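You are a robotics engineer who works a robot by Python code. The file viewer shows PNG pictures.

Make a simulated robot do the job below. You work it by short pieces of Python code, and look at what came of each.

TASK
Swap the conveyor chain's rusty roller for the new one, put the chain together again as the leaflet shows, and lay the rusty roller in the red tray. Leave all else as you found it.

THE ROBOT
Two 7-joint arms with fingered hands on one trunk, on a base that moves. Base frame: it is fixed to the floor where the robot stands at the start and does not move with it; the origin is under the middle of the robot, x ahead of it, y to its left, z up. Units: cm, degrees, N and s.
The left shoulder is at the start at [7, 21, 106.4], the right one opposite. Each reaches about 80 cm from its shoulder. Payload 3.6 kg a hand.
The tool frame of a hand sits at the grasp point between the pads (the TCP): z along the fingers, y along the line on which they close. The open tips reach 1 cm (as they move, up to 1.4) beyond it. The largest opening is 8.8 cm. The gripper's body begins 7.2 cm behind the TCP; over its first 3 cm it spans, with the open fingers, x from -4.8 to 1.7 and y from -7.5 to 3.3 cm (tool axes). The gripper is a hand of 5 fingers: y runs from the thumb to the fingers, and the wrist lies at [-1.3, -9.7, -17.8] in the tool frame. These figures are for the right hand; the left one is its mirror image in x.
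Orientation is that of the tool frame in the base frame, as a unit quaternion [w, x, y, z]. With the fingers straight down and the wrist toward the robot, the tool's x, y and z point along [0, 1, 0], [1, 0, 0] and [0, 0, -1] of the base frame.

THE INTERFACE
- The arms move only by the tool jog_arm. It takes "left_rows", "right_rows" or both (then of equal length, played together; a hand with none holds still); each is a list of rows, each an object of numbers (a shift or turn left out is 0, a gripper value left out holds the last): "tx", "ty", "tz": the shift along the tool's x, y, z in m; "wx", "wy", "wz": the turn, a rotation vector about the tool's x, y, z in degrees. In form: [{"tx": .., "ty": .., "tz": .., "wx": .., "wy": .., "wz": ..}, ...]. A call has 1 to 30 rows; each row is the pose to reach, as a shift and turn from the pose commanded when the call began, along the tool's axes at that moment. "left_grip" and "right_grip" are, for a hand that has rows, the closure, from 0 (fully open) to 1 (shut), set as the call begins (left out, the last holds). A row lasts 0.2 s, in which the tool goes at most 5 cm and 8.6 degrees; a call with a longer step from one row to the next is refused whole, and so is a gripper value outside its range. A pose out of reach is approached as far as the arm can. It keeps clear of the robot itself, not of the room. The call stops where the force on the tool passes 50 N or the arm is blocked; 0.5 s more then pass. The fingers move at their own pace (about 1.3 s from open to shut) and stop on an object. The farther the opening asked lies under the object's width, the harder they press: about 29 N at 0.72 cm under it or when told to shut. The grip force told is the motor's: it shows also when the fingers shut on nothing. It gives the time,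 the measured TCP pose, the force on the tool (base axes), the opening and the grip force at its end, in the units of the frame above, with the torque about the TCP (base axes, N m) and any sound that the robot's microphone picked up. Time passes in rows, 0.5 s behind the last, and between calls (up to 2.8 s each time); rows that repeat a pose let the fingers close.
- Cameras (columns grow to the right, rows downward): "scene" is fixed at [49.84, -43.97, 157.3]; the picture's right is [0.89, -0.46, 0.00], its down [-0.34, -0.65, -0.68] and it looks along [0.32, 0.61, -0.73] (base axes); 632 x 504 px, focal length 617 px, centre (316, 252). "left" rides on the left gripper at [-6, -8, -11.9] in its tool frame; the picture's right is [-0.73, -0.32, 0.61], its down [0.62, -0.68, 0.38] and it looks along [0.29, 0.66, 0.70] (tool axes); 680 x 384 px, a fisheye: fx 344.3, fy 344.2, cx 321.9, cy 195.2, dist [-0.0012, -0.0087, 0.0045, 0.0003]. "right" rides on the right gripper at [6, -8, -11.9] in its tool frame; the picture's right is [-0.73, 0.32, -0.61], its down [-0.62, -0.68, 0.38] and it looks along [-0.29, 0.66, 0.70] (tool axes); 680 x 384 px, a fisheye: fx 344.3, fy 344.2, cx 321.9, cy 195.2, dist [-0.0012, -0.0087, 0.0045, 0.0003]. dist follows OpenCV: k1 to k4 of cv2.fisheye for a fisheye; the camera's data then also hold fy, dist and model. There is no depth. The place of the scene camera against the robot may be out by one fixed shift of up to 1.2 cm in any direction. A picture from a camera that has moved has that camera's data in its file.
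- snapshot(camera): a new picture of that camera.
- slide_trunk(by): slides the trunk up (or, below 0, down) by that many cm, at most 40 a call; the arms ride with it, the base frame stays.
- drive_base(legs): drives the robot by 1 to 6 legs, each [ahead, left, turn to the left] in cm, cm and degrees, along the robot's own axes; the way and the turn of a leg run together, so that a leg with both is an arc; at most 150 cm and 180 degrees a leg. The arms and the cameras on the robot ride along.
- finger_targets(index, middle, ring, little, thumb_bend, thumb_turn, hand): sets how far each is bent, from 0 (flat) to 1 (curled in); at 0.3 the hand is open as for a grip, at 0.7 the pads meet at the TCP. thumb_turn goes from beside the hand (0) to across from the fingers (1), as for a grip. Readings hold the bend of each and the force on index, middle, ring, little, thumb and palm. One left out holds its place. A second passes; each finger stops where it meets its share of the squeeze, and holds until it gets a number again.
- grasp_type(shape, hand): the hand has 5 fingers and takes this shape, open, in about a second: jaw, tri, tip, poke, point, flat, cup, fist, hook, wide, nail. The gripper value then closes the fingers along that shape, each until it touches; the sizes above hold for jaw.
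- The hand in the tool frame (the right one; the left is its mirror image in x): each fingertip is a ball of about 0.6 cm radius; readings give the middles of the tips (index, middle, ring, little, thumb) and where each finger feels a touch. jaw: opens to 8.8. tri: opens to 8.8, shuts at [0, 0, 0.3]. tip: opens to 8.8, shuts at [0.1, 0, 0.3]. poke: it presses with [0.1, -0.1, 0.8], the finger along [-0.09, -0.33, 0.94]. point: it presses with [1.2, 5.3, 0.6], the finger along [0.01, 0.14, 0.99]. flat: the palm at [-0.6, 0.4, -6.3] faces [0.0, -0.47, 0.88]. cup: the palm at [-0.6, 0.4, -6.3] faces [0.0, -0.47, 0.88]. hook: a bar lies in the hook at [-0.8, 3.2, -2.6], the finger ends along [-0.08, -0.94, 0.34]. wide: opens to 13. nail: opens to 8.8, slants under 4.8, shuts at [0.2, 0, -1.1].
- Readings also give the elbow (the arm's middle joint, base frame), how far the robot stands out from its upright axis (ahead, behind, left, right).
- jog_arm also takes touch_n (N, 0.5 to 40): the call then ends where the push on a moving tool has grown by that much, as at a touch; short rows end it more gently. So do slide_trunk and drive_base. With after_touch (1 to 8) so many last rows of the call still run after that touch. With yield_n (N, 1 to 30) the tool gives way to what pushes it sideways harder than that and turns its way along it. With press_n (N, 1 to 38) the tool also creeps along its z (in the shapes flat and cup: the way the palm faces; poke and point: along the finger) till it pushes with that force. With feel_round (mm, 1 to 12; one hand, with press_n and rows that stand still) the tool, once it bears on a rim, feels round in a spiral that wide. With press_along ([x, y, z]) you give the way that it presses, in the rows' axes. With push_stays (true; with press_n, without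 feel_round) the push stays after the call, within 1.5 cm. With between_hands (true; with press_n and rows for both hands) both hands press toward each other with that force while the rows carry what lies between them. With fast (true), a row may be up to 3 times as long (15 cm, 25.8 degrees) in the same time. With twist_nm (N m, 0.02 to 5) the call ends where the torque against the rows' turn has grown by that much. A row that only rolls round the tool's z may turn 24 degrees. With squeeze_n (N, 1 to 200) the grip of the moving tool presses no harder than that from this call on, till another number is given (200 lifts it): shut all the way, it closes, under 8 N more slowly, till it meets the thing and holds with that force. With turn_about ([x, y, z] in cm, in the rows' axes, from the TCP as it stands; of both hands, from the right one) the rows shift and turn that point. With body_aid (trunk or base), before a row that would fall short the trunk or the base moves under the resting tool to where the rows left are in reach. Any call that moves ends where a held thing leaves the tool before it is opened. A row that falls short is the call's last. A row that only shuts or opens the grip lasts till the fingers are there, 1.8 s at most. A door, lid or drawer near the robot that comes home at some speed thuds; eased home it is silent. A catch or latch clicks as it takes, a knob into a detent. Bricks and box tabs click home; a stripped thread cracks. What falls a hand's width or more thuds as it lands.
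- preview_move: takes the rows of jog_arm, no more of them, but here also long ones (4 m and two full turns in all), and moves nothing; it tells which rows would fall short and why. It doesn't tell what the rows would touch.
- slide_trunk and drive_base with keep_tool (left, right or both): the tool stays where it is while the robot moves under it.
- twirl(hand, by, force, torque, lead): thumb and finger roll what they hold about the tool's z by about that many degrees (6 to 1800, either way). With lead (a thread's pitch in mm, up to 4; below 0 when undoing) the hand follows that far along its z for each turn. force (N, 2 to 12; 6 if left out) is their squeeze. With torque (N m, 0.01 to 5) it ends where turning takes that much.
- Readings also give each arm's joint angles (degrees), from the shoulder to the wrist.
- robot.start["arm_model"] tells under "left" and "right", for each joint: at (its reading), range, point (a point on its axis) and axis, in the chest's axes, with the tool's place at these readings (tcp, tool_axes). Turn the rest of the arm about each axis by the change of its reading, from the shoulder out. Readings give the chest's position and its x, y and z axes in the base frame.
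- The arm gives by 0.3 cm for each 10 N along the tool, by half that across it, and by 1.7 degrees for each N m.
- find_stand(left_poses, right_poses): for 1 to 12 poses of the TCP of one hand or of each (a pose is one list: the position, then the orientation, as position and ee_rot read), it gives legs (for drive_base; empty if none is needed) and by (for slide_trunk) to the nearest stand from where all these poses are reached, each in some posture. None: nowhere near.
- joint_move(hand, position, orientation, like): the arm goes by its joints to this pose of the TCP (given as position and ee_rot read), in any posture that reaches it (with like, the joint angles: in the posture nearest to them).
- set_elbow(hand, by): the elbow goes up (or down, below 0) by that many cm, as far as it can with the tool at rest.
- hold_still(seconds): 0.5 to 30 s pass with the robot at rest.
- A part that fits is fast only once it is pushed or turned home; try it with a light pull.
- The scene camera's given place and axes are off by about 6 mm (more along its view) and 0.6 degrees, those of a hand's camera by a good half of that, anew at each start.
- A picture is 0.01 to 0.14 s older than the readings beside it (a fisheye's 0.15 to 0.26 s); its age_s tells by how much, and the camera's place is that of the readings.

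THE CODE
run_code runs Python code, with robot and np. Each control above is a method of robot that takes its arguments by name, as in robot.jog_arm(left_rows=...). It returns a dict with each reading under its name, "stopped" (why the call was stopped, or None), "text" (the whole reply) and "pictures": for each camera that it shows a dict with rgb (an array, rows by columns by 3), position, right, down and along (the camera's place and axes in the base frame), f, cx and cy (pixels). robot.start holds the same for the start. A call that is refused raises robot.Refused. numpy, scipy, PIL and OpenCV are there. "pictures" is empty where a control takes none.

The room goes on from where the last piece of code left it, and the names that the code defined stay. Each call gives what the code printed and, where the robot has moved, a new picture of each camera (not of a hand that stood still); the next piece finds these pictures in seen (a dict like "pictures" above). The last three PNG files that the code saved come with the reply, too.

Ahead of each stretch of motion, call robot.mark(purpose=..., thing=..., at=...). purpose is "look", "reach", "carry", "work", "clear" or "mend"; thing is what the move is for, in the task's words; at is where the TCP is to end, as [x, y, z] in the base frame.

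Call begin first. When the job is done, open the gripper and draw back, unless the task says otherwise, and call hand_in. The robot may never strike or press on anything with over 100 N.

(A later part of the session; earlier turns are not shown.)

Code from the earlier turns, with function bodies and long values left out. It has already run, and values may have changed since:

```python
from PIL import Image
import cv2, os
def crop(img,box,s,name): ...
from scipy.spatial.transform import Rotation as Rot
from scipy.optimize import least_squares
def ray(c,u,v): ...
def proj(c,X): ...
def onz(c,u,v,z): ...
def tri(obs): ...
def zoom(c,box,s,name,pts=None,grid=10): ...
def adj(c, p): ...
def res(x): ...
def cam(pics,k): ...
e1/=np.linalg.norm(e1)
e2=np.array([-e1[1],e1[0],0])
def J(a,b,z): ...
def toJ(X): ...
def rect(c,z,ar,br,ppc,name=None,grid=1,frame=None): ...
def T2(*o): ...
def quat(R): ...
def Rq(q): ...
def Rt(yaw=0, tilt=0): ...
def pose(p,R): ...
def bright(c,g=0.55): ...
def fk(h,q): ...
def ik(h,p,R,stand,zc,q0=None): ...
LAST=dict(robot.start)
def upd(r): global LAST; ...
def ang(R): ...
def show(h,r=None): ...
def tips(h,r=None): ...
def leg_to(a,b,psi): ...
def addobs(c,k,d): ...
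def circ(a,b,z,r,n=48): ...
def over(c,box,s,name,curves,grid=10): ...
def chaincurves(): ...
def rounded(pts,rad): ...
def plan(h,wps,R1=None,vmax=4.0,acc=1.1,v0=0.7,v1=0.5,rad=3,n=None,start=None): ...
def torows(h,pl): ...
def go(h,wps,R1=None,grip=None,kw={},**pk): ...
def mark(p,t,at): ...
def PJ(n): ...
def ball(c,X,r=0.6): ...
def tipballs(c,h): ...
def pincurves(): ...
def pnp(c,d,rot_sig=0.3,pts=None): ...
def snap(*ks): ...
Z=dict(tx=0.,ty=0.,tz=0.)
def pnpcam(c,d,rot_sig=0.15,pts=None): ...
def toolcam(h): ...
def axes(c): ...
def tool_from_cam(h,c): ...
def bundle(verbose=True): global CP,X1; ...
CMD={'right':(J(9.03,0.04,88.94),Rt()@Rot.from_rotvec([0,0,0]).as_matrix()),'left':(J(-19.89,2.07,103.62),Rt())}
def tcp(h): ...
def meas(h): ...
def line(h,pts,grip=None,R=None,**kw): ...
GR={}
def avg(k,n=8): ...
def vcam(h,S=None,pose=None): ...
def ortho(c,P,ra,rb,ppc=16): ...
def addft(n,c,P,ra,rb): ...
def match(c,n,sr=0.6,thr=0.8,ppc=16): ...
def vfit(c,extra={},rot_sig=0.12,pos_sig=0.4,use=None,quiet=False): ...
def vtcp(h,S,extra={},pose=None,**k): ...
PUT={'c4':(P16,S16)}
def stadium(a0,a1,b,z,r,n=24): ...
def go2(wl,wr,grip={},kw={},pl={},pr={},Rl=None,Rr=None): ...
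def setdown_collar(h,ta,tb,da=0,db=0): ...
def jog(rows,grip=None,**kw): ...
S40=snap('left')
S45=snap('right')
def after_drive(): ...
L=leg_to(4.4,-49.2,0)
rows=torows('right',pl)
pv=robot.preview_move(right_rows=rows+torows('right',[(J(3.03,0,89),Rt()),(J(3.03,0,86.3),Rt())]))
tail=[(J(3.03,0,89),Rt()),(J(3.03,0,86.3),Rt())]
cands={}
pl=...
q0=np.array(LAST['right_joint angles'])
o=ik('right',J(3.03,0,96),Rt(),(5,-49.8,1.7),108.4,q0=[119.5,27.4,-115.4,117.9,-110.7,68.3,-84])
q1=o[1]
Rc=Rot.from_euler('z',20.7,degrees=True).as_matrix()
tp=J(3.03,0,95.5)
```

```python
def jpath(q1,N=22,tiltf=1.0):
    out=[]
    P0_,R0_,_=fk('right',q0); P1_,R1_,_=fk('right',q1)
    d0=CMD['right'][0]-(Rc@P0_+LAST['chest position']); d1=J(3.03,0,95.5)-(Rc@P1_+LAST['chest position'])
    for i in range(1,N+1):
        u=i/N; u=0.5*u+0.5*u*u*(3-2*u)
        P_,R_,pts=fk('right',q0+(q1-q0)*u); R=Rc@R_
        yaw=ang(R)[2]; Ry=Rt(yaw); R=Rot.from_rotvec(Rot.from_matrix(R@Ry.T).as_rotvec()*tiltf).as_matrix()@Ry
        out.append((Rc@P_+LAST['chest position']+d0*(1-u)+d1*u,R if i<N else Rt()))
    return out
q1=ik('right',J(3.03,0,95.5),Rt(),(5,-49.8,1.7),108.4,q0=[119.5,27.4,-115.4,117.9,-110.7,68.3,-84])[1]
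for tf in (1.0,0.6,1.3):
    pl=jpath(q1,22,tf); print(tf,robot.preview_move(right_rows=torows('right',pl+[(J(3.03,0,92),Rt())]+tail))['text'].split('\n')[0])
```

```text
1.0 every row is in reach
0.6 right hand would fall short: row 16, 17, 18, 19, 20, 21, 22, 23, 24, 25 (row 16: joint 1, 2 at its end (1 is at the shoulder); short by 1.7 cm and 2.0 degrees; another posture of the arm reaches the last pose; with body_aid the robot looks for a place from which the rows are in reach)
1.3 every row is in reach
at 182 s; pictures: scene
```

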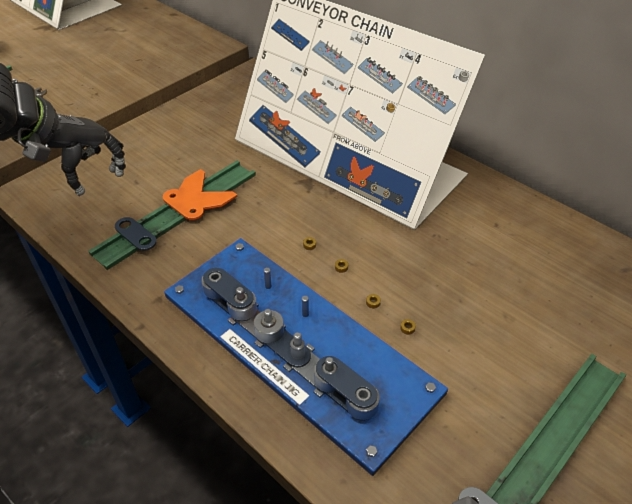

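```python
pl=jpath(q1,22,1.12)+[(J(3.03,0,z),Rt()) for z in (94.4,93.3,92.6,92.2)]
print(max(np.degrees(Rot.from_matrix(a[1].T@b[1]).magnitude()) for a,b in zip([CMD['right']]+pl,pl)),min(p[2] for p,R in pl[:22]))
rows=torows('right',pl); pv=robot.preview_move(right_rows=rows+torows('right',tail))['text']; print(pv)
if pv.startswith('every row'):
    r=jog({'right':rows}); print(LAST['right_joint angles'],LAST['chest position'])
    r=upd(robot.hold_still(seconds=0.5))
    S48=snap('right','left'); pR,RR,cR=vtcp('right',S48)
    over(bright(cR,0.7),(130,170,400,384),5,'a.png',[circ(3.03,-0.06,89.34,0.38,12),circ(3.03,-0.06,87.43,0.85,24),circ(-2.73,-0.05,89.34,0.38,12)])
```

```text
4.545311888503244 92.7361652095031
every row is in reach
right fingertips at the last pose, as now bent (base frame): [[71.8, 1.2, 85.7], [72.2, -0.2, 85.7], [70.3, -2.2, 91.5], [70.6, -3.2, 91.9], [67.6, -1.0, 85.7]]
right t 188.5 J [ 3.09  0.08 91.96] rot [-0.51 -0.08 -0.19] F [-0.2 -0.5 -1.9] w 3.38 g 11.6 ff [5.6, 5.4, 0.0, 0.0, 10.1, 0.0] stop None
    cmd [ 3.03 -0.   92.2 ]
    ['right_touch: [[0.76, 1.93, 0.34], [-0.59, 1.79, 0.29], -, -, [-0.03, -2.15, 0.16]]']
[118.1, 16.5, -117.0, 111.7, -109.8, 67.4, -77.4] [23.89, -17.54, 108.46]
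vfit ['L0', 'L1', 'L2', 'L3', 'L4', 'L5'] shift [ 0.1  -0.05 -0.15] [ 0.    0.   -0.03] res 0.09
   visual TCP [ 3.13 -0.05 92.05] [-0.    0.01 -0.03]
at 189 s; pictures: scene, right, a.png
```

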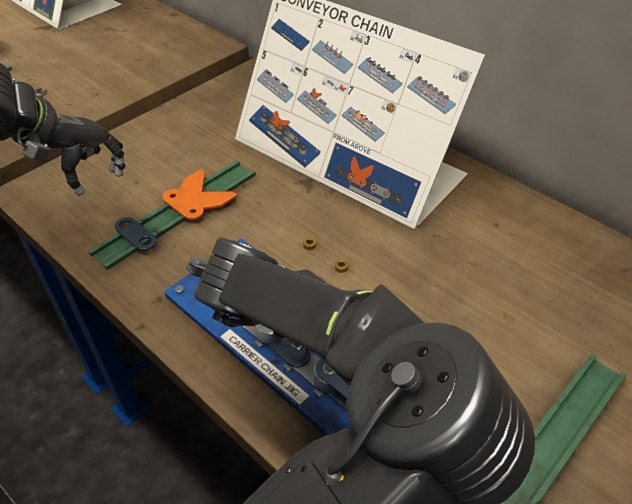

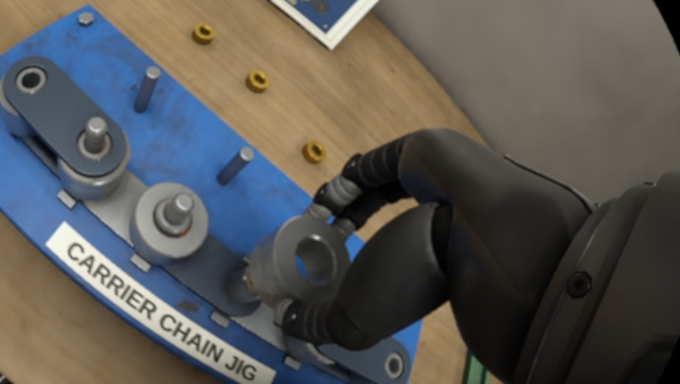

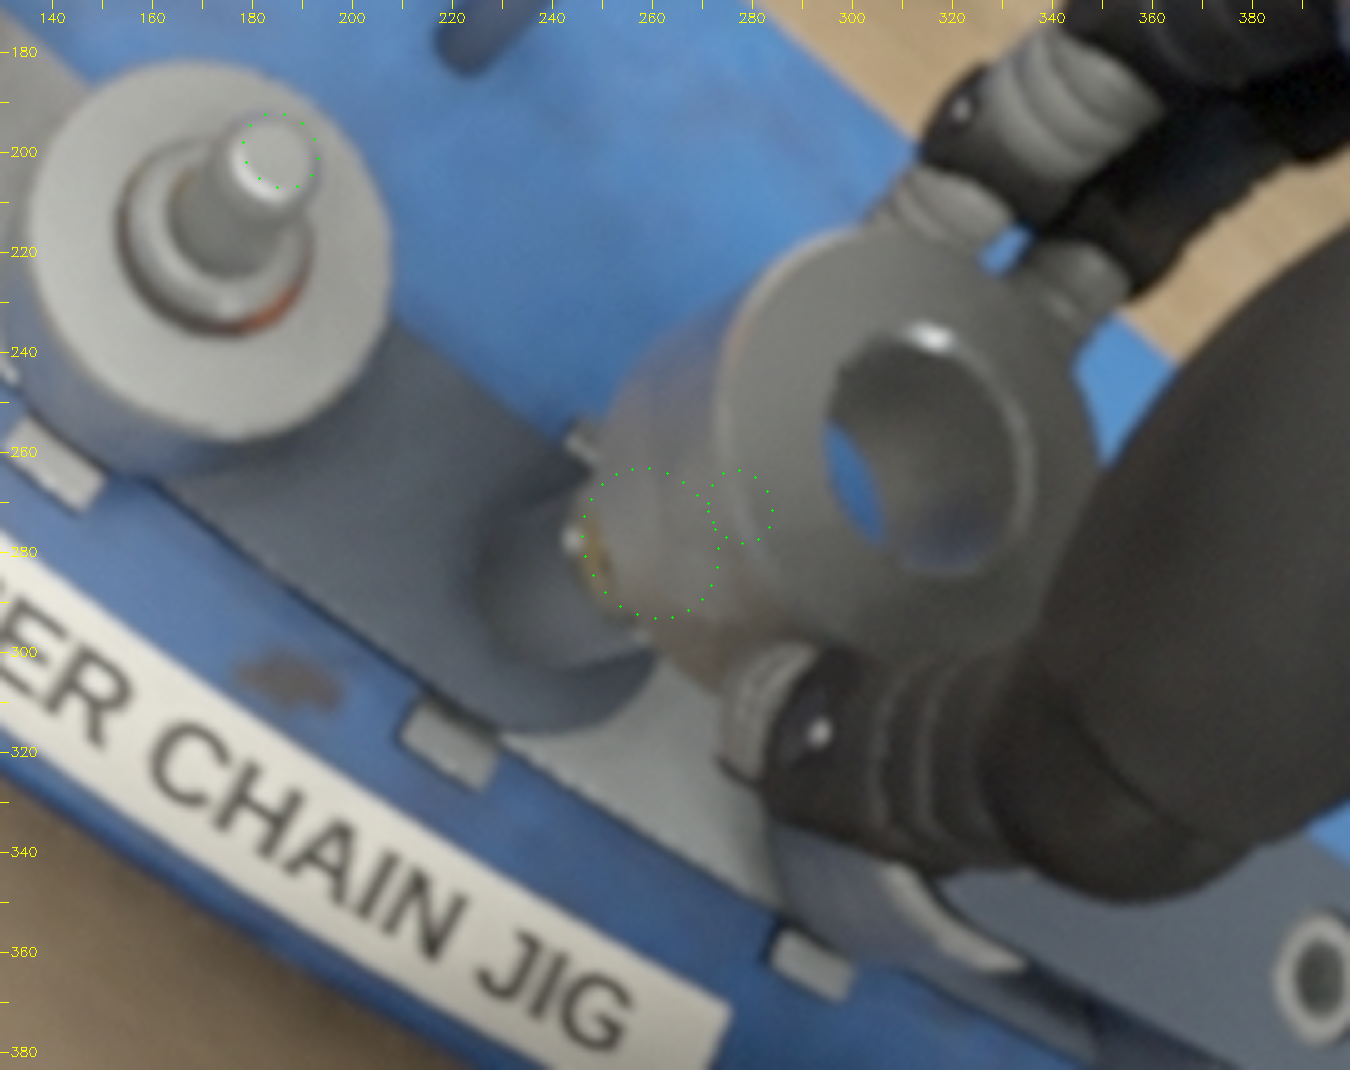

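```python
from scipy.ndimage import map_coordinates, gaussian_filter
def edgefit(c,fun,p0,sig,vis,srs=(5,3,2,1.5),minmag=1.5,blur=0.8):
    img=gaussian_filter(np.asarray(c['rgb'],float),(blur,blur,0)); p=np.array(p0,float); p0=p.copy()
    for sr in srs:
        cur=fun(p); E=[];N=[];idx=[]
        for ci,X in enumerate(cur):
            uv=proj(c,X); t=np.gradient(uv,axis=0); n=np.stack([t[:,1],-t[:,0]],1); n/=np.linalg.norm(n,axis=1)[:,None]+1e-9
            s=np.arange(-sr-.5,sr+.51,0.25)
            for i in range(len(X)):
                if not vis(ci,uv[i]): continue
                q=uv[i]+s[:,None]*n[i]
                prof=np.stack([map_coordinates(img[...,k],[q[:,1],q[:,0]],order=3 if False else 1,mode='nearest') for k in range(3)],1)
                g=np.linalg.norm(prof[4:]-prof[:-4],axis=1); ss=s[2:-2]; j=g.argmax()
                if g[j]<minmag*2 or j in(0,len(g)-1): continue
                w=np.maximum(g-0.75*g[j],0)*(np.abs(ss-ss[j])<1.3)
                E.append(uv[i]+(w@ss/w.sum())*n[i]);N.append(n[i]);idx.append((ci,i))
        E=np.array(E);N=np.array(N)
        def r_(p):
            cur=fun(p); X=np.array([cur[ci][i] for ci,i in idx]); return np.r_[((proj(c,X)-E)*N).sum(1)/0.6,(p-p0)/sig]
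        s_=least_squares(r_,p,loss='cauchy'); p=s_.x
    e=s_.fun[:len(E)]*0.6; print('edgefit n',len(E),'med',np.median(np.abs(e)).round(2),'p',p.round(2))
    return p,E
def ring(cen,Rm,r,z,t0=0,t1=360,n=60):
    t=np.radians(np.linspace(t0,t1,n)); return cen+np.stack([r*np.cos(t),r*np.sin(t),np.full(n,z)],1)@Rm.T
def tcam(h,S): c=toolcam(h); c['rgb']=(S[h] if h in S else S)['rgb']; return c
def roller_curves(p):
    Rm=Rot.from_rotvec([p[3],p[4],0],degrees=True).as_matrix(); cen=p[:3]
    return [ring(cen,Rm,p[5],0),ring(cen,Rm,p[6],0,n=40),ring(cen,Rm,p[5],2.2,-100,40,30),ring(cen,Rm,p[6],2.2,95,160,10)]
polyR=np.array([[268,300],[290,296],[333,296],[342,265],[362,236],[400,210],[420,384],[268,384]],np.float32)
visR=lambda ci,uv: cv2.pointPolygonTest(polyR,(float(uv[0]),float(uv[1])),False)<0
ims=[]
for S in (S45,S48):
    c=tcam('right',S)
    p,E=edgefit(c,roller_curves,[0.05,-0.1,-0.5,0,0,2.08,1.03],np.array([.5,.5,.3,6,6,.01,.03]),visR)
    ims.append(over(bright(c,0.7),(235,195,365,325),5.5,None,roller_curves(p)))
Image.fromarray(np.hstack(ims)).save('a.png'); pRol=p
```

```text
edgefit n 106 med 0.16 p [ 0.12 -0.19 -0.59  0.26 -1.52  2.08  1.02]
edgefit n 92 med 0.14 p [ 0.02 -0.2  -0.41 -0.19 -1.4   2.08  1.02]
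at 189 s; pictures: a.png
```

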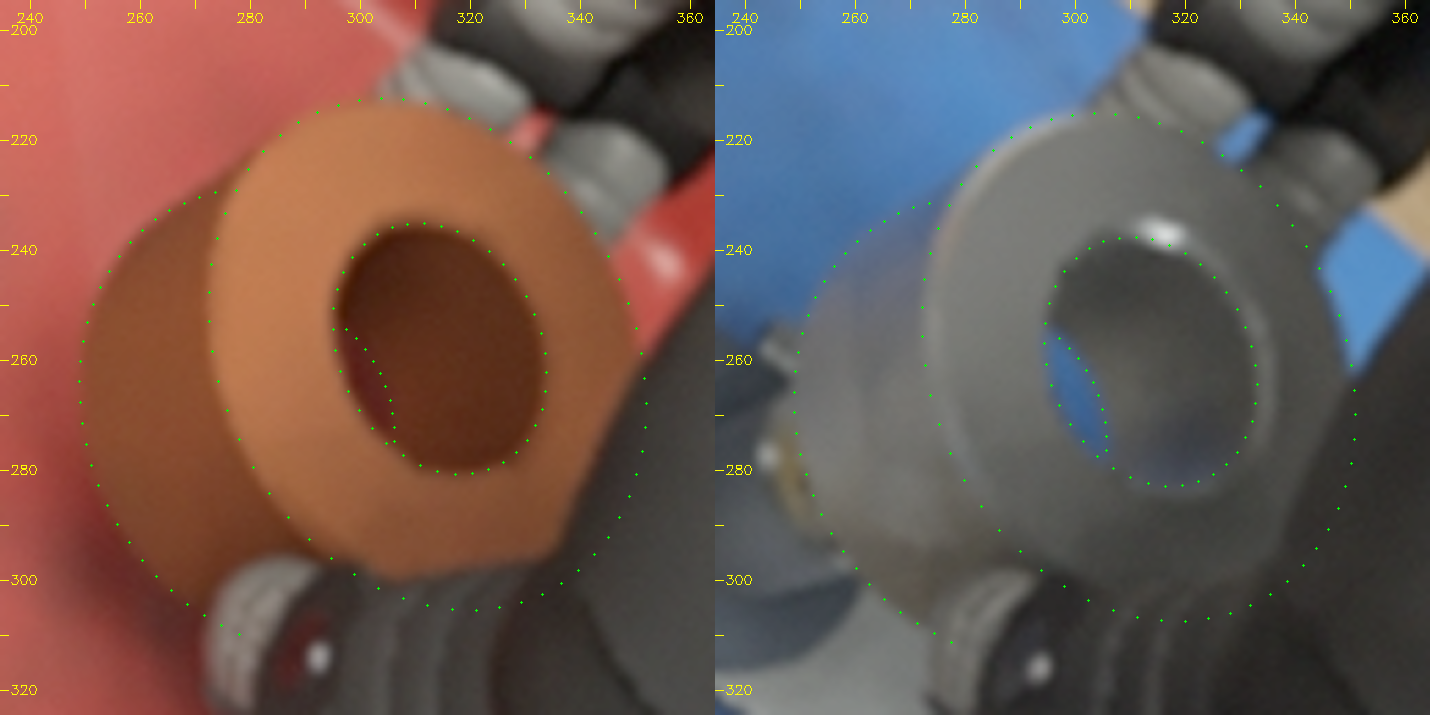

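```python
CMD['right']=(pR,Rt())
a,b=3.03,0.1
r=line('right',[J(a,b,z) for z in (91.6,91.1,90.6,90.1,89.7,89.4,89.1,88.8,88.4,87.9,87.4,87.0,86.7,86.5,86.3,86.1,85.9)],touch_n=4)
S49=snap('right'); pR,RR,cR=vtcp('right',S49)
zoom(bright(S49['right'],0.7),(200,170,400,350),5,'a.png');
```

```text
right t 192.9 J [ 3.01  0.1  86.36] rot [-0.51 -0.08 -0.19] F [-0.   0.5  0.3] w 3.37 g 11.6 ff [5.8, 5.1, 0.0, 0.0, 10.5, 0.0] stop stopped in row 17 (right hand): the force on the tool changed by as much as was asked; the commanded pose now lies on the row's line, as far along as the tool got
    cmd [ 3.03  0.1  86.36]
    ['right_touch: [[0.69, 1.93, 0.34], [-0.67, 1.81, 0.26], -, -, [0.02, -2.11, 0.24]]']
vfit ['L0', 'L1', 'L2', 'L3', 'L4'] shift [-0.06  0.1   0.14] [ 0.02  0.   -0.04] res 0.11
   visual TCP [ 2.98  0.2  86.5 ] [ 0.    0.02 -0.04]
at 193 s; pictures: scene, right, a.png
```

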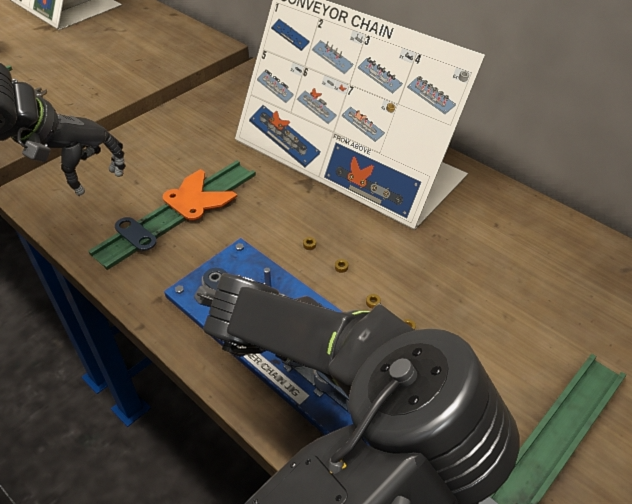

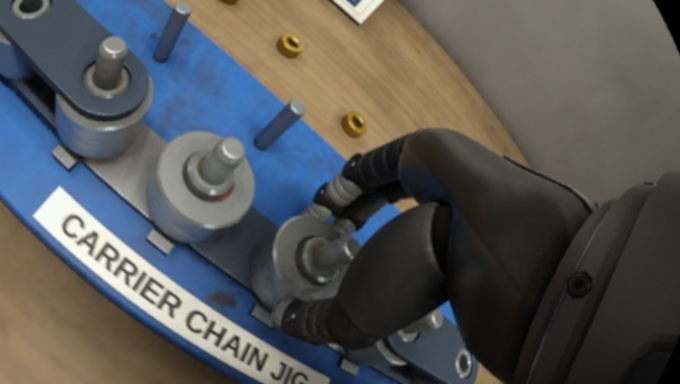

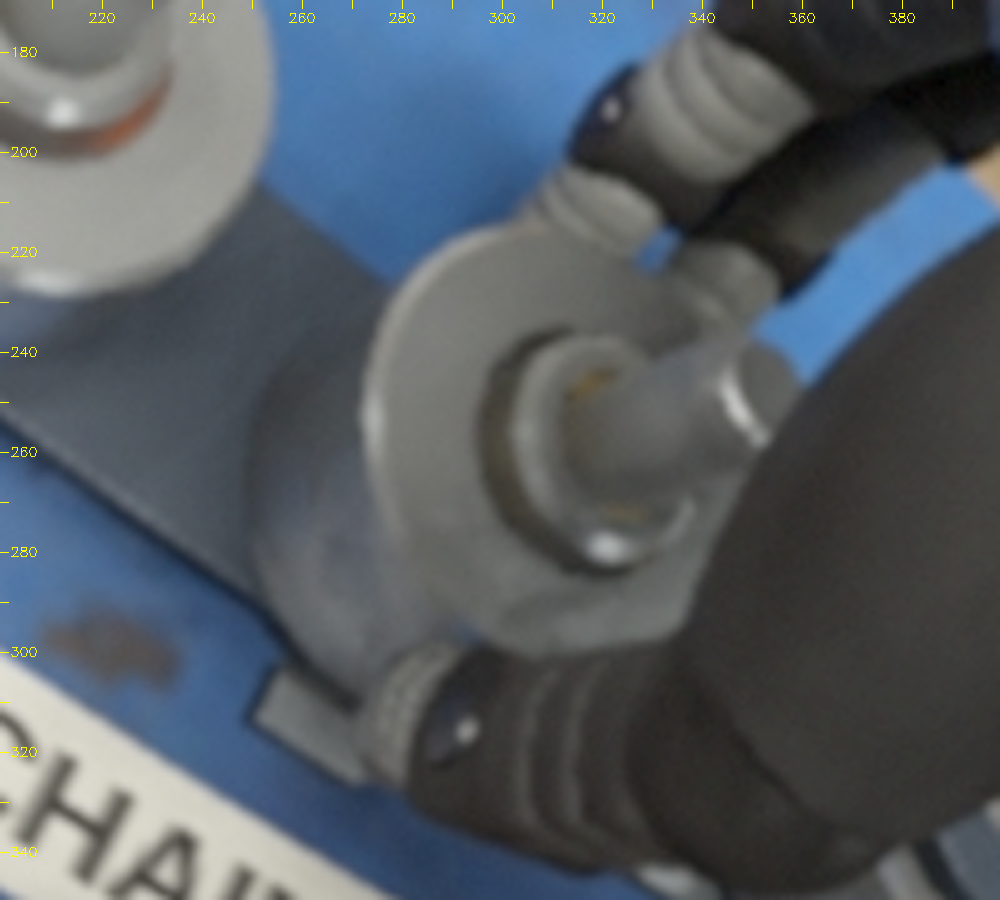

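```python
mark('clear','new roller',J(3.03,0.1,92))
r=jog({'right':[Z]},{'right':0.38})
mark('reach','middle inner plate',J(-34.55,-0.85,83.45))
r=go2([J(-34.55,-0.85,94),J(-34.55,-0.85,86)],[J(3.03,0.1,95),J(35.05,0,93),J(35.05,0,86.2)],pl=dict(rad=4),pr=dict(rad=[(4,6),(6,5)],vmax=3.6,acc=0.7))
r=upd(robot.hold_still(seconds=0.5))
S50=snap('left','right','scene')
def stad(cen,Rm,r,z,half=2.885,n=24):
    t=np.linspace(-np.pi/2,np.pi/2,n); xs=np.linspace(half,-half,n+2)[1:-1]
    P=[(half+r*np.cos(u),r*np.sin(u),z) for u in t]+[(x,r,z) for x in xs]+[(-half-r*np.cos(u),-r*np.sin(u),z) for u in t]+[(x,-r,z) for x in xs[::-1]]
    return cen+np.array(P)@Rm.T
def plate_curves(rh,rw=1.76):
    def f(p):
        Rm=Rot.from_rotvec(p[3:6],degrees=True).as_matrix(); cen=p[:3]
        return [stad(cen,Rm,rw,0),ring(cen+Rm@[2.885,0,0],Rm,rh,0,n=30),ring(cen-Rm@[2.885,0,0],Rm,rh,0,n=30)]
    return f
ims=[over(bright(tcam('left',S50),0.7),(260,170,470,360),3.4,None,plate_curves(1.03)(np.array([0,0,2.5,0,0,0]))),over(bright(tcam('right',S50),0.7),(180,170,390,360),3.4,None,plate_curves(0.6)(np.array([0,0,2.7,0,0,0])))]
Image.fromarray(np.hstack(ims)).save('a.png')
zoom(S50['scene'],(240,290,350,390),9,'b.png');
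```

```text
right t 194.6 J [ 3.08  0.17 86.32] rot [-0.51 -0.08 -0.19] F [-0.2  0.8 -0.4] w 5.43 g 0.2 ff [0.1, 0.0, 0.0, 0.0, 0.0, 0.2] stop None
    cmd [ 3.03  0.1  86.36]
left t 199.2 J [-34.76  -1.04  86.02] rot [-0.32  0.05 -0.03] F [ 0.4 -0.4  0.4] w 4.83 g 0.0 ff [0.1, 0.0, 0.0, 0.0, 0.0, 0.1] stop None
    cmd [-34.55  -0.85  86.  ]
right t 199.2 J [35.06 -0.06 86.42] rot [-0.6  -0.15 -0.03] F [-0.9 -0.   0.2] w 5.43 g 0.0 ff [0.1, 0.0, 0.0, 0.0, 0.2, 0.1] stop None
    cmd [35.05  0.   86.2 ]
at 200 s; pictures: scene, right, left, a.png, b.png
```

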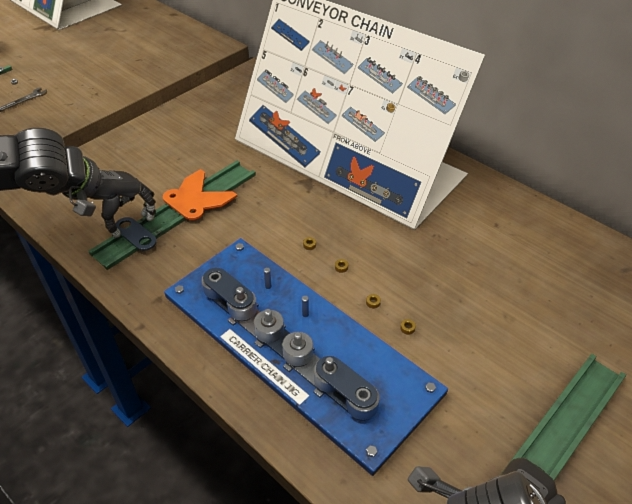

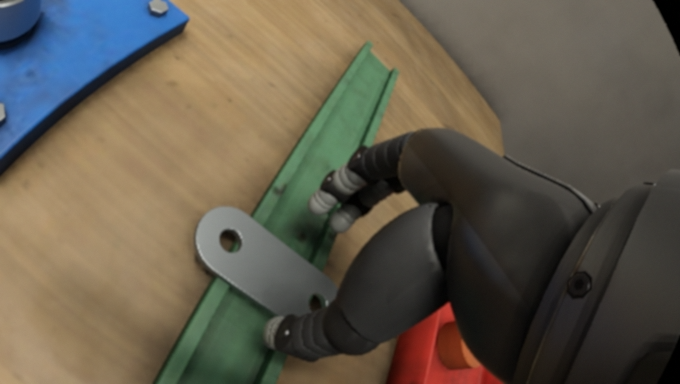

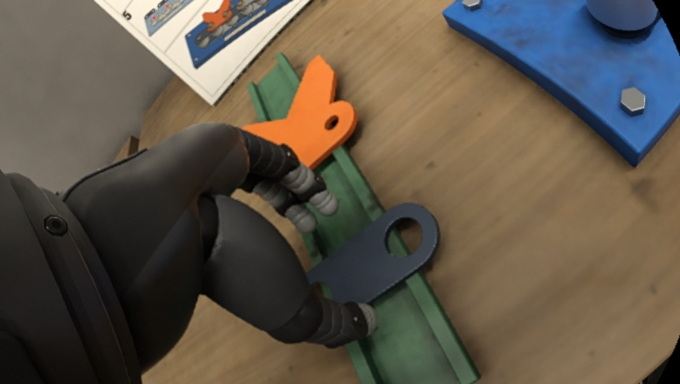

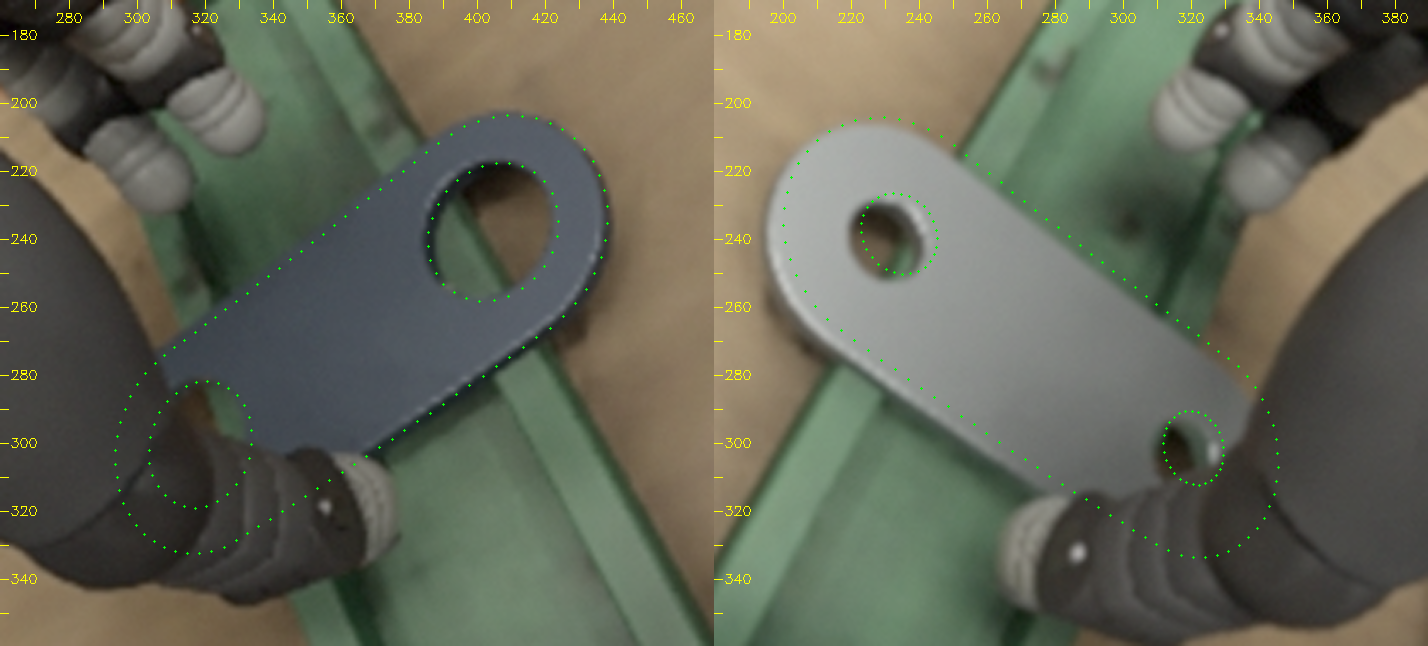

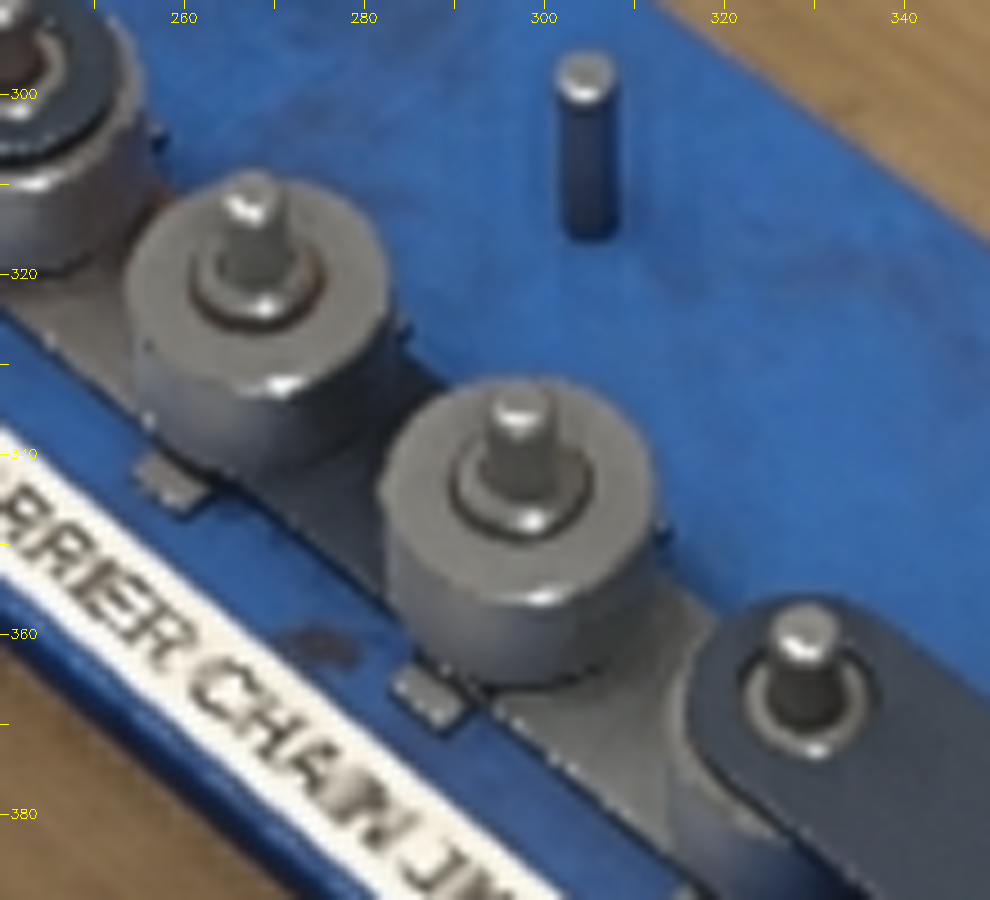

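```python
def handmask(h,S,thr=None):
    # thumb and palm: a polygon per opening is simplest; fingers are left to the robust loss
    pass
def mkvis(poly):
    poly=np.array(poly,np.float32); return lambda ci,uv: cv2.pointPolygonTest(poly,(float(uv[0]),float(uv[1])),False)<0
visLo=mkvis([[380,300],[345,298],[320,294],[308,272],[290,240],[250,200],[200,384],[380,384]])
visRo=mkvis([[260,313],[300,311],[328,301],[338,275],[362,236],[400,210],[420,384],[260,384]])
sigP=np.array([.5,.5,.4,0.5,0.5,3])
out={}
for nm,h,S,p0,vis,rh in [('dark hover','left',S50,[0,0,2.5,0,0,0],visLo,1.03),('dark put','left',PUT['dark'][1],[0,-0.15,0,0,0,0],visLo,1.03),('grey hover','right',S50,[0.05,-0.1,2.9,0,0,0],visRo,0.6),('grey put','right',PUT['grey'][1],[0,-0.1,0.1,0,0,0],visRo,0.6)]:
    print(nm,end=' '); c=tcam(h,S); p,E=edgefit(c,plate_curves(rh),p0,sigP,vis,srs=(3,2,1.5,1.5)); out[nm]=(p,c,rh)
ims=[over(bright(c,0.7),(260,170,470,350) if 'dark' in nm else (180,170,390,350),3.3,None,plate_curves(rh)(p)) for nm,(p,c,rh) in out.items()]
Image.fromarray(np.vstack([np.hstack(ims[:2]),np.hstack(ims[2:])])).save('a.png')
```

```text
dark hover edgefit n 95 med 0.17 p [ 0.01  0.    2.32 -0.68 -0.27  0.61]
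dark put edgefit n 81 med 0.23 p [ 0.08 -0.23 -0.14 -0.59 -0.11  0.72]
grey hover edgefit n 109 med 0.15 p [ 0.09 -0.27  2.67 -1.71 -0.53  0.5 ]
grey put edgefit n 89 med 0.16 p [-0.02 -0.3   0.04 -2.18 -0.03  0.03]
at 200 s; pictures: a.png
```

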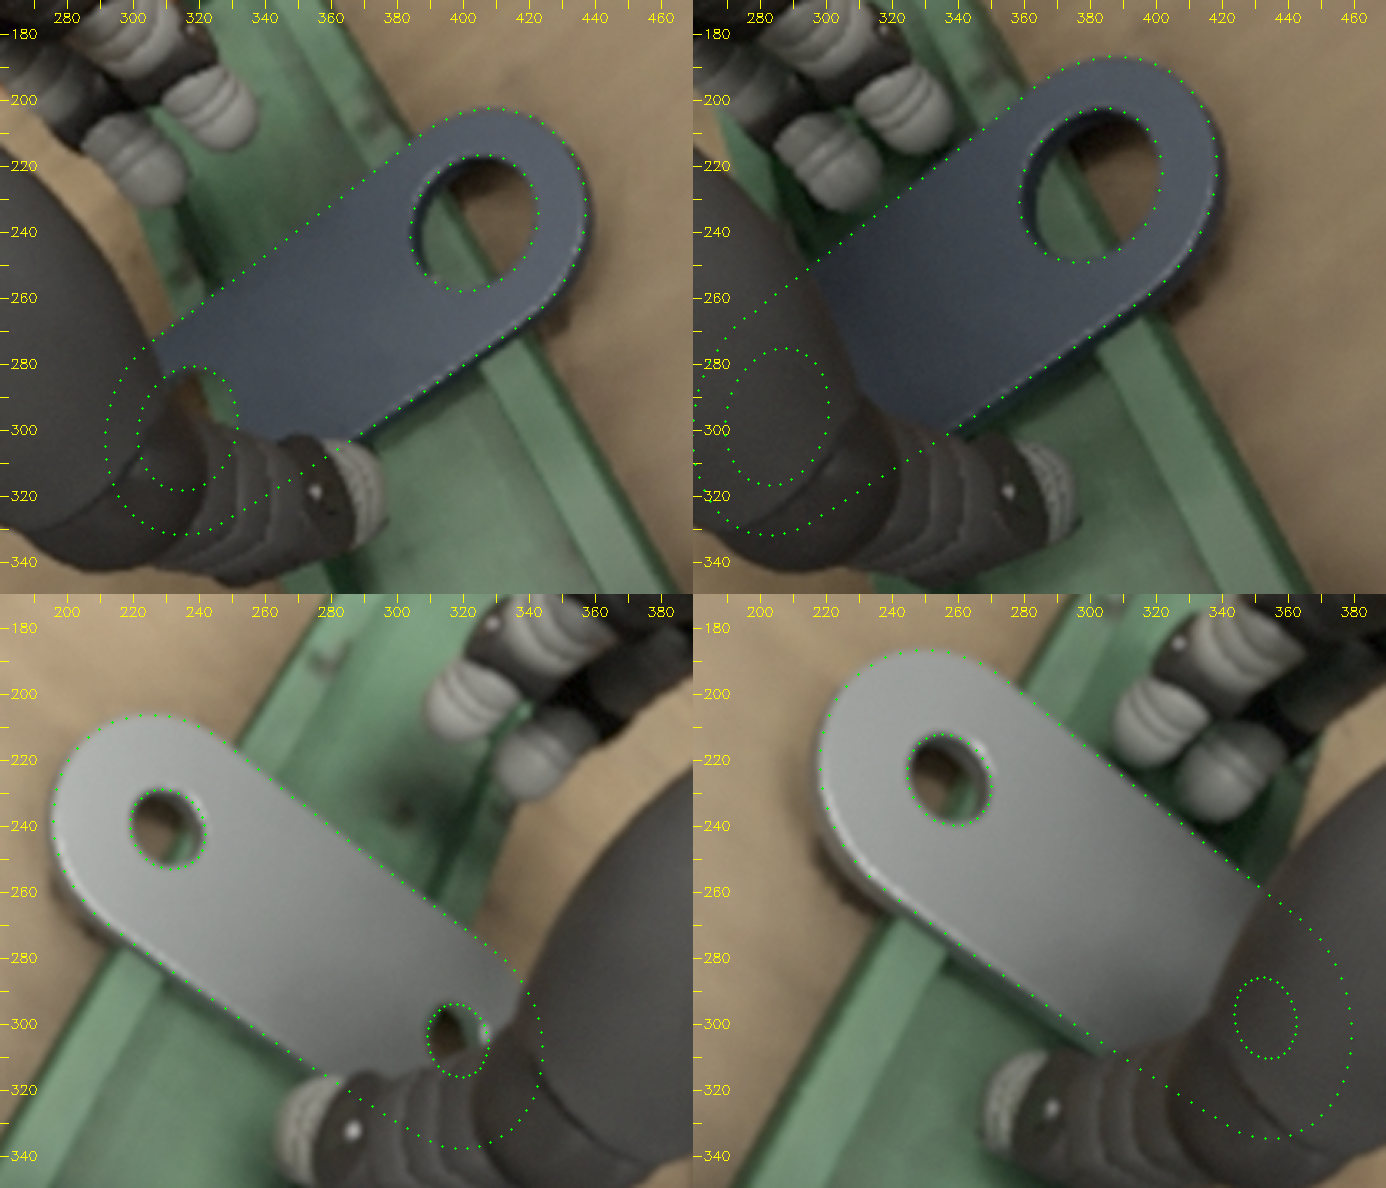

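```python
def tilt(R,dx): return Rot.from_rotvec(e1*np.radians(dx)).as_matrix()@R
CMD['left']=(CMD['left'][0],tilt(Rt(),-0.15)); CMD['right']=(CMD['right'][0],tilt(Rt(),-0.42))
pl_=CMD['left'][0]+0.03*e1+0.12*e2+[0,0,-2.52]; pr_=CMD['right'][0]-0.08*e1-0.08*e2+[0,0,-2.72]
sl=dict(vmax=1.0,v0=0.4,v1=0.2,acc=0.3)
r=go2([pl_],[pr_],pl=sl,pr=sl,Rl=Rt(-0.4),Rr=Rt())
r=jog({'left':[Z]*2,'right':[Z]*2},{'left':1.0,'right':1.0},squeeze_n=10)
S51=snap('left','right')
visLg=mkvis([[375,290],[345,286],[312,288],[305,265],[290,240],[250,200],[200,384],[380,384]])
visRg=mkvis([[270,294],[300,289],[330,290],[340,268],[362,236],[400,210],[420,384],[260,384]])
ims=[]
for h,vis,rh in (('left',visLg,1.03),('right',visRg,0.6)):
    c=tcam(h,S51); p,E=edgefit(c,plate_curves(rh),[0,-0.15,0,0,0,0],sigP,vis,srs=(3,2,1.5,1.5))
    ims.append(over(bright(c,0.7),(260,170,470,350) if h=='left' else (180,170,390,350),3.3,None,plate_curves(rh)(p)))
Image.fromarray(np.hstack(ims)).save('a.png')
```

```text
left t 201.0 J [-34.59  -0.79  83.44] rot [-0.32  0.05 -0.03] F [-0.1 -0.3 -0.7] w 4.83 g 0.0 ff [0.0, 0.1, 0.1, 0.1, 0.1, 0.1] stop None
    cmd [-34.52  -0.73  83.48]
right t 201.0 J [35.19 -0.22 83.57] rot [-0.24 -0.45 -0.03] F [-0.5  0.2 -0.2] w 5.43 g 0.0 ff [0.0, 0.0, 0.0, 0.0, 0.1, 0.0] stop None
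    cmd [34.97 -0.08 83.48]
left t 203.1 J [-34.6   -0.79  83.43] rot [-0.23  0.12 -0.03] F [-0.6 -0.3  0. ] w 2.95 g 9.9 ff [4.2, 5.3, 0.0, 0.1, 9.7, 0.1] stop None
    cmd [-34.52  -0.73  83.48]
right t 203.1 J [35.18 -0.22 83.57] rot [-0.24 -0.45 -0.03] F [-0.1  0.7 -0.8] w 2.93 g 9.8 ff [5.2, 4.7, 0.0, 0.1, 9.7, 0.0] stop None
    cmd [34.97 -0.08 83.48]
    ['left_touch: [[-0.75, 1.64, 0.31], [0.64, 1.6, 0.43], -, -, [-0.03, -2.01, 0.31]]', 'right_touch: [[0.67, 1.6, 0.24], [-0.72, 1.54, 0.29], -, -, [0.04, -1.86, 0.26]]']
edgefit n 77 med 0.24 p [ 0.11 -0.21 -0.15 -0.71 -0.32 -0.18]
edgefit n 82 med 0.15 p [ 0.04 -0.35  0.08 -2.18  0.15  1.27]
at 203 s; pictures: scene, right, left, a.png
```

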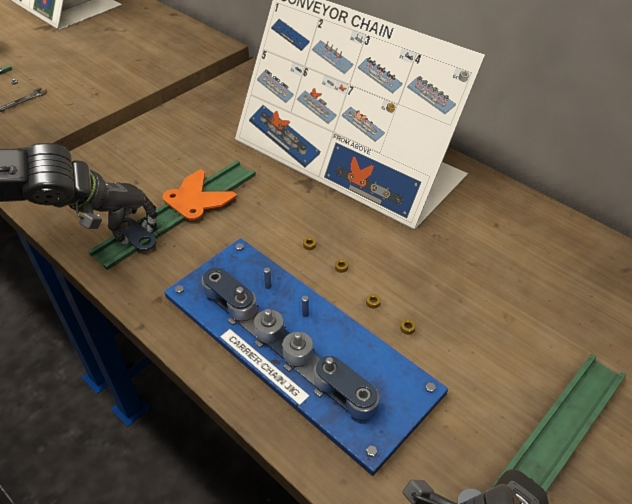

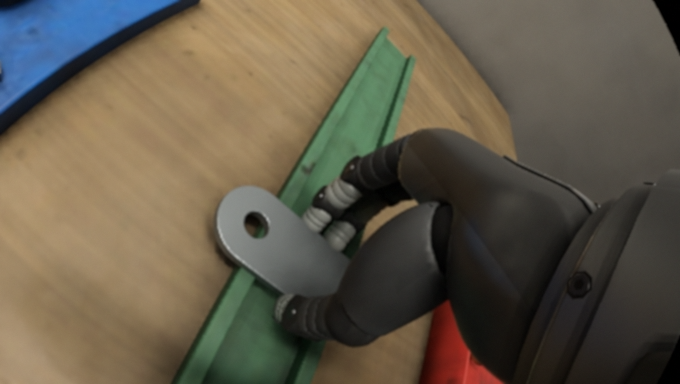

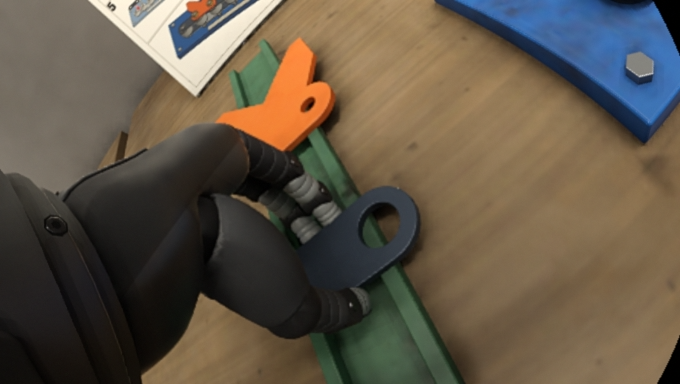

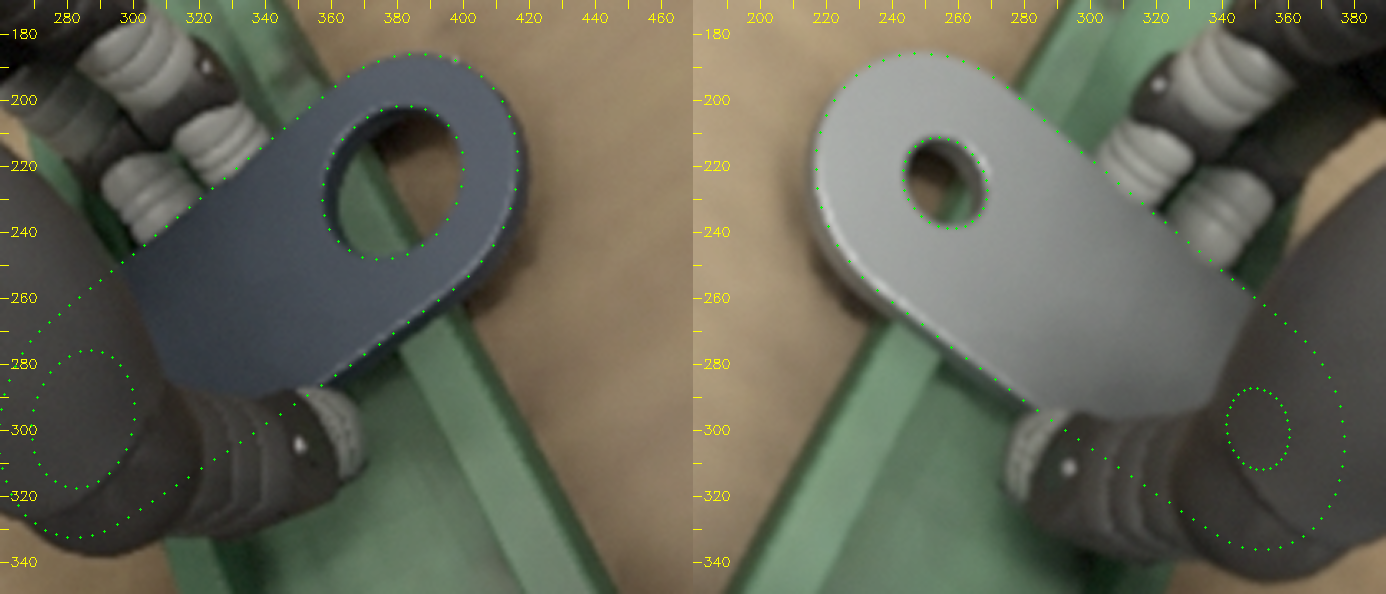

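```python
al,bl,_=toJ(CMD['left'][0]); ar,br,_=toJ(CMD['right'][0])
mark('carry','middle inner plate',J(0.2,0.15,87.5))
r=go2([J(al,bl,93),J(0.2,0.15,93.5),J(0.2,0.15,90.7)],[J(ar,br,93),J(27,0,93)],pl=dict(rad=[(6,6),(6,2.3)],vmax=3.4,acc=0.5,v0=0.5,v1=0.35),pr=dict(rad=5))
r=upd(robot.hold_still(seconds=0.5))
S52=snap('left','right'); pL,RL,cL=vtcp('left',S52)
print('orig',toJ(GR['dark'][0]))
c=tcam('left',S40); p40,E=edgefit(c,plate_curves(1.03),[0,-0.15,-0.1,0,0,0],sigP,visLg,srs=(3,2,1.5,1.5))
i1=over(bright(c,0.7),(260,170,470,350),3.3,None,plate_curves(1.03)(p40))
c=tcam('left',S52); p52,E=edgefit(c,plate_curves(1.03),[0.1,-0.2,-0.1,0,0,0],sigP,visLg,srs=(3,2,1.5,1.5))
i2=over(bright(c,0.7),(260,170,470,350),3.3,None,plate_curves(1.03)(p52))
Image.fromarray(np.hstack([i1,i2])).save('a.png')
def holes(p,pose):
    Rm=Rot.from_rotvec(p[3:6],degrees=True).as_matrix()
    return np.array([toJ(pose[0]+pose[1]@(p[:3]+Rm@[s*2.885,0,0])) for s in (1,-1)])
print(holes(p40,GR['dark'])); print(holes(p52,(pL,RL)))
```

```text
left t 208.1 J [-0.03  0.26 90.78] rot [-0.03 -0.16 -0.28] F [-0.2  0.7 -0.8] w 2.83 g 10.3 ff [5.0, 4.7, 0.0, 0.1, 9.7, 0.0] stop None
    cmd [ 0.2   0.15 90.7 ]
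right t 208.1 J [27.11 -0.1  93.03] rot [ 0.07 -0.09 -0.03] F [ 0.   0.4 -1.6] w 2.93 g 10.2 ff [4.9, 4.8, 0.0, 0.1, 9.5, 0.0] stop None
    cmd [27. -0. 93.]
    ['left_touch: [[-0.9, 1.58, 0.35], [0.7, 1.54, 0.32], -, -, [-0.1, -1.97, 0.34]]', 'right_touch: [[0.62, 1.67, 0.35], [-0.72, 1.6, 0.27], -, -, [-0.1, -1.87, 0.24]]']
vfit ['L3', 'L4', 'L5'] shift [-0.26 -0.11  0.08] [0.01 0.   0.01] res 0.02
   visual TCP [-0.06  0.04 90.78] [-0.    0.01  0.01]
orig [ 0.183  0.13  87.509]
edgefit n 67 med 0.2 p [-0.01 -0.33 -0.22 -0.03 -0.08  0.34]
edgefit n 75 med 0.22 p [ 0.04 -0.29 -0.12 -0.18 -1.84 -0.12]
[[-2.697 -0.182 87.729]
 [ 3.073 -0.211 87.738]]
[[-2.984 -0.252 90.806]
 [ 2.783 -0.239 90.99 ]]
at 209 s; pictures: scene, right, left, a.png
```

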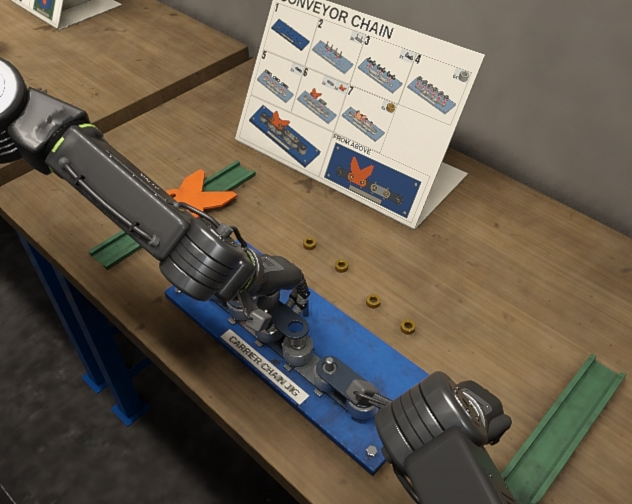

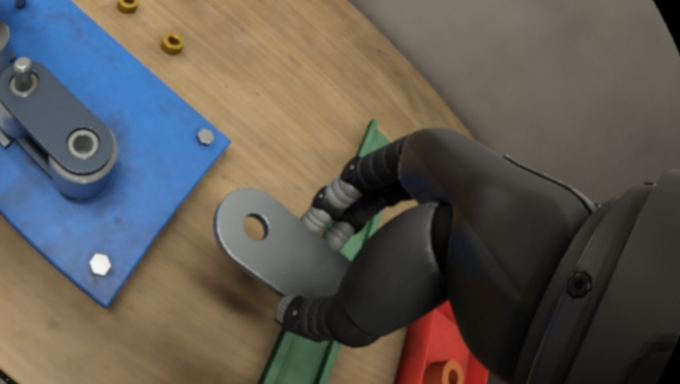

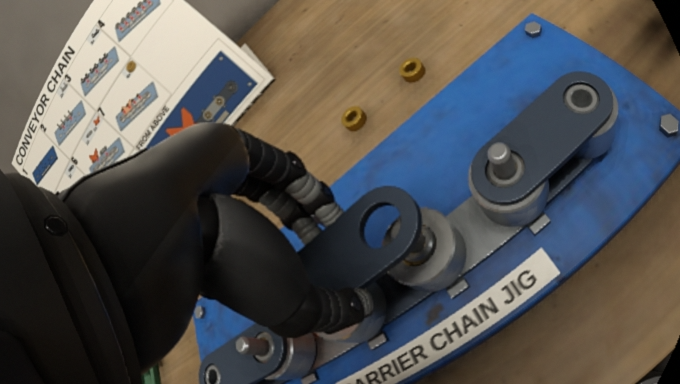

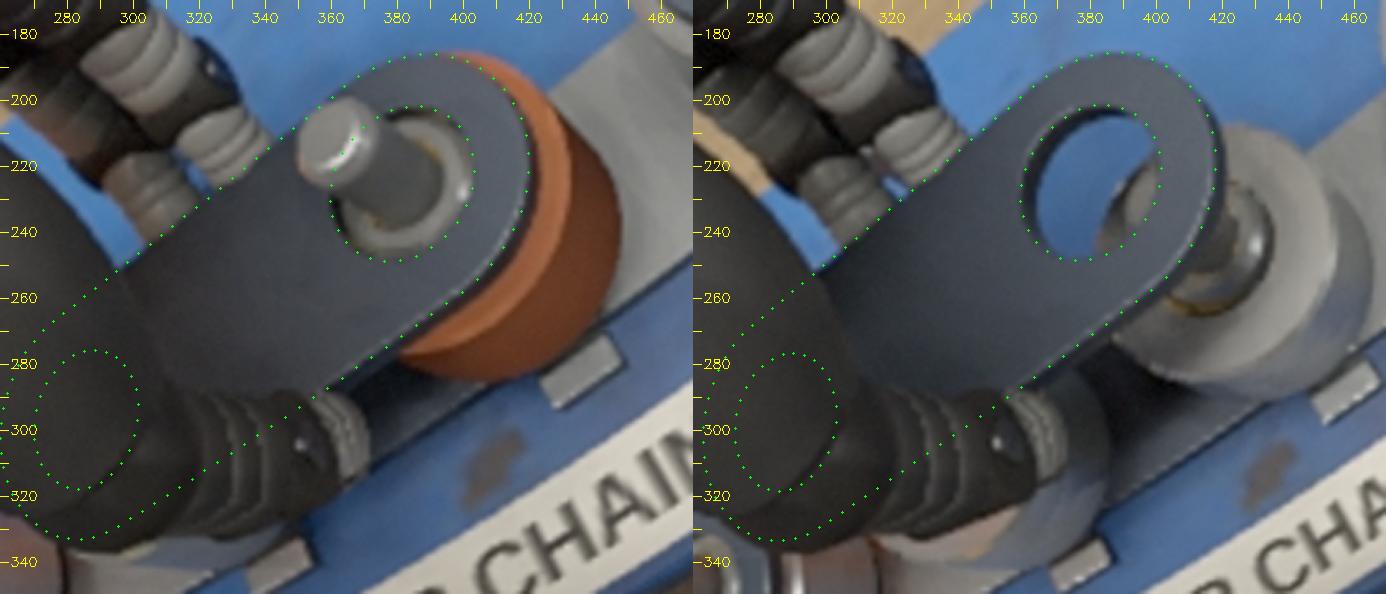

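```python
CMD['left']=(pL,Rt())
a,b=0.22,0.03
r=line('left',[J(a,b,z) for z in (90.3,89.8,89.3,88.8,88.4,88.1,87.9,87.7,87.5,87.3,87.1,86.9)],touch_n=4)
S53=snap('left'); pL,RL,cL=vtcp('left',S53)
ims=[zoom(bright(S['left'],0.7),(250,160,450,350),3.6,'tmp.jpg') for S in (S40,S53)]
Image.fromarray(np.hstack(ims)).save('b.png')
```

```text
left t 211.1 J [ 0.35 -0.08 87.76] rot [-0.03 -0.16 -0.28] F [-1.1 -2.  -1.7] w 2.02 g 9.8 ff [4.0, 0.0, 0.0, 0.1, 6.1, 0.0] stop stopped in row 10 (left hand): the force on the tool changed by as much as was asked; the commanded pose now lies on the row's line, as far along as the tool got
    cmd [ 0.22  0.03 87.76]
    ['left_touch: [[-1.04, 1.3, 0.91], -, -, -, [0.0, -1.3, -0.32]]', 'right_touch: [[0.71, 1.58, 0.36], [-0.7, 1.66, 0.34], -, -, [-0.09, -1.87, 0.14]]']
vfit ['L3', 'L4', 'L5'] shift [ 0.06 -0.17 -0.01] [-0.  0. -0.] res 0.02
   visual TCP [ 0.28 -0.15 87.75] [-0. -0. -0.]
at 211 s; pictures: scene, left, b.png
```

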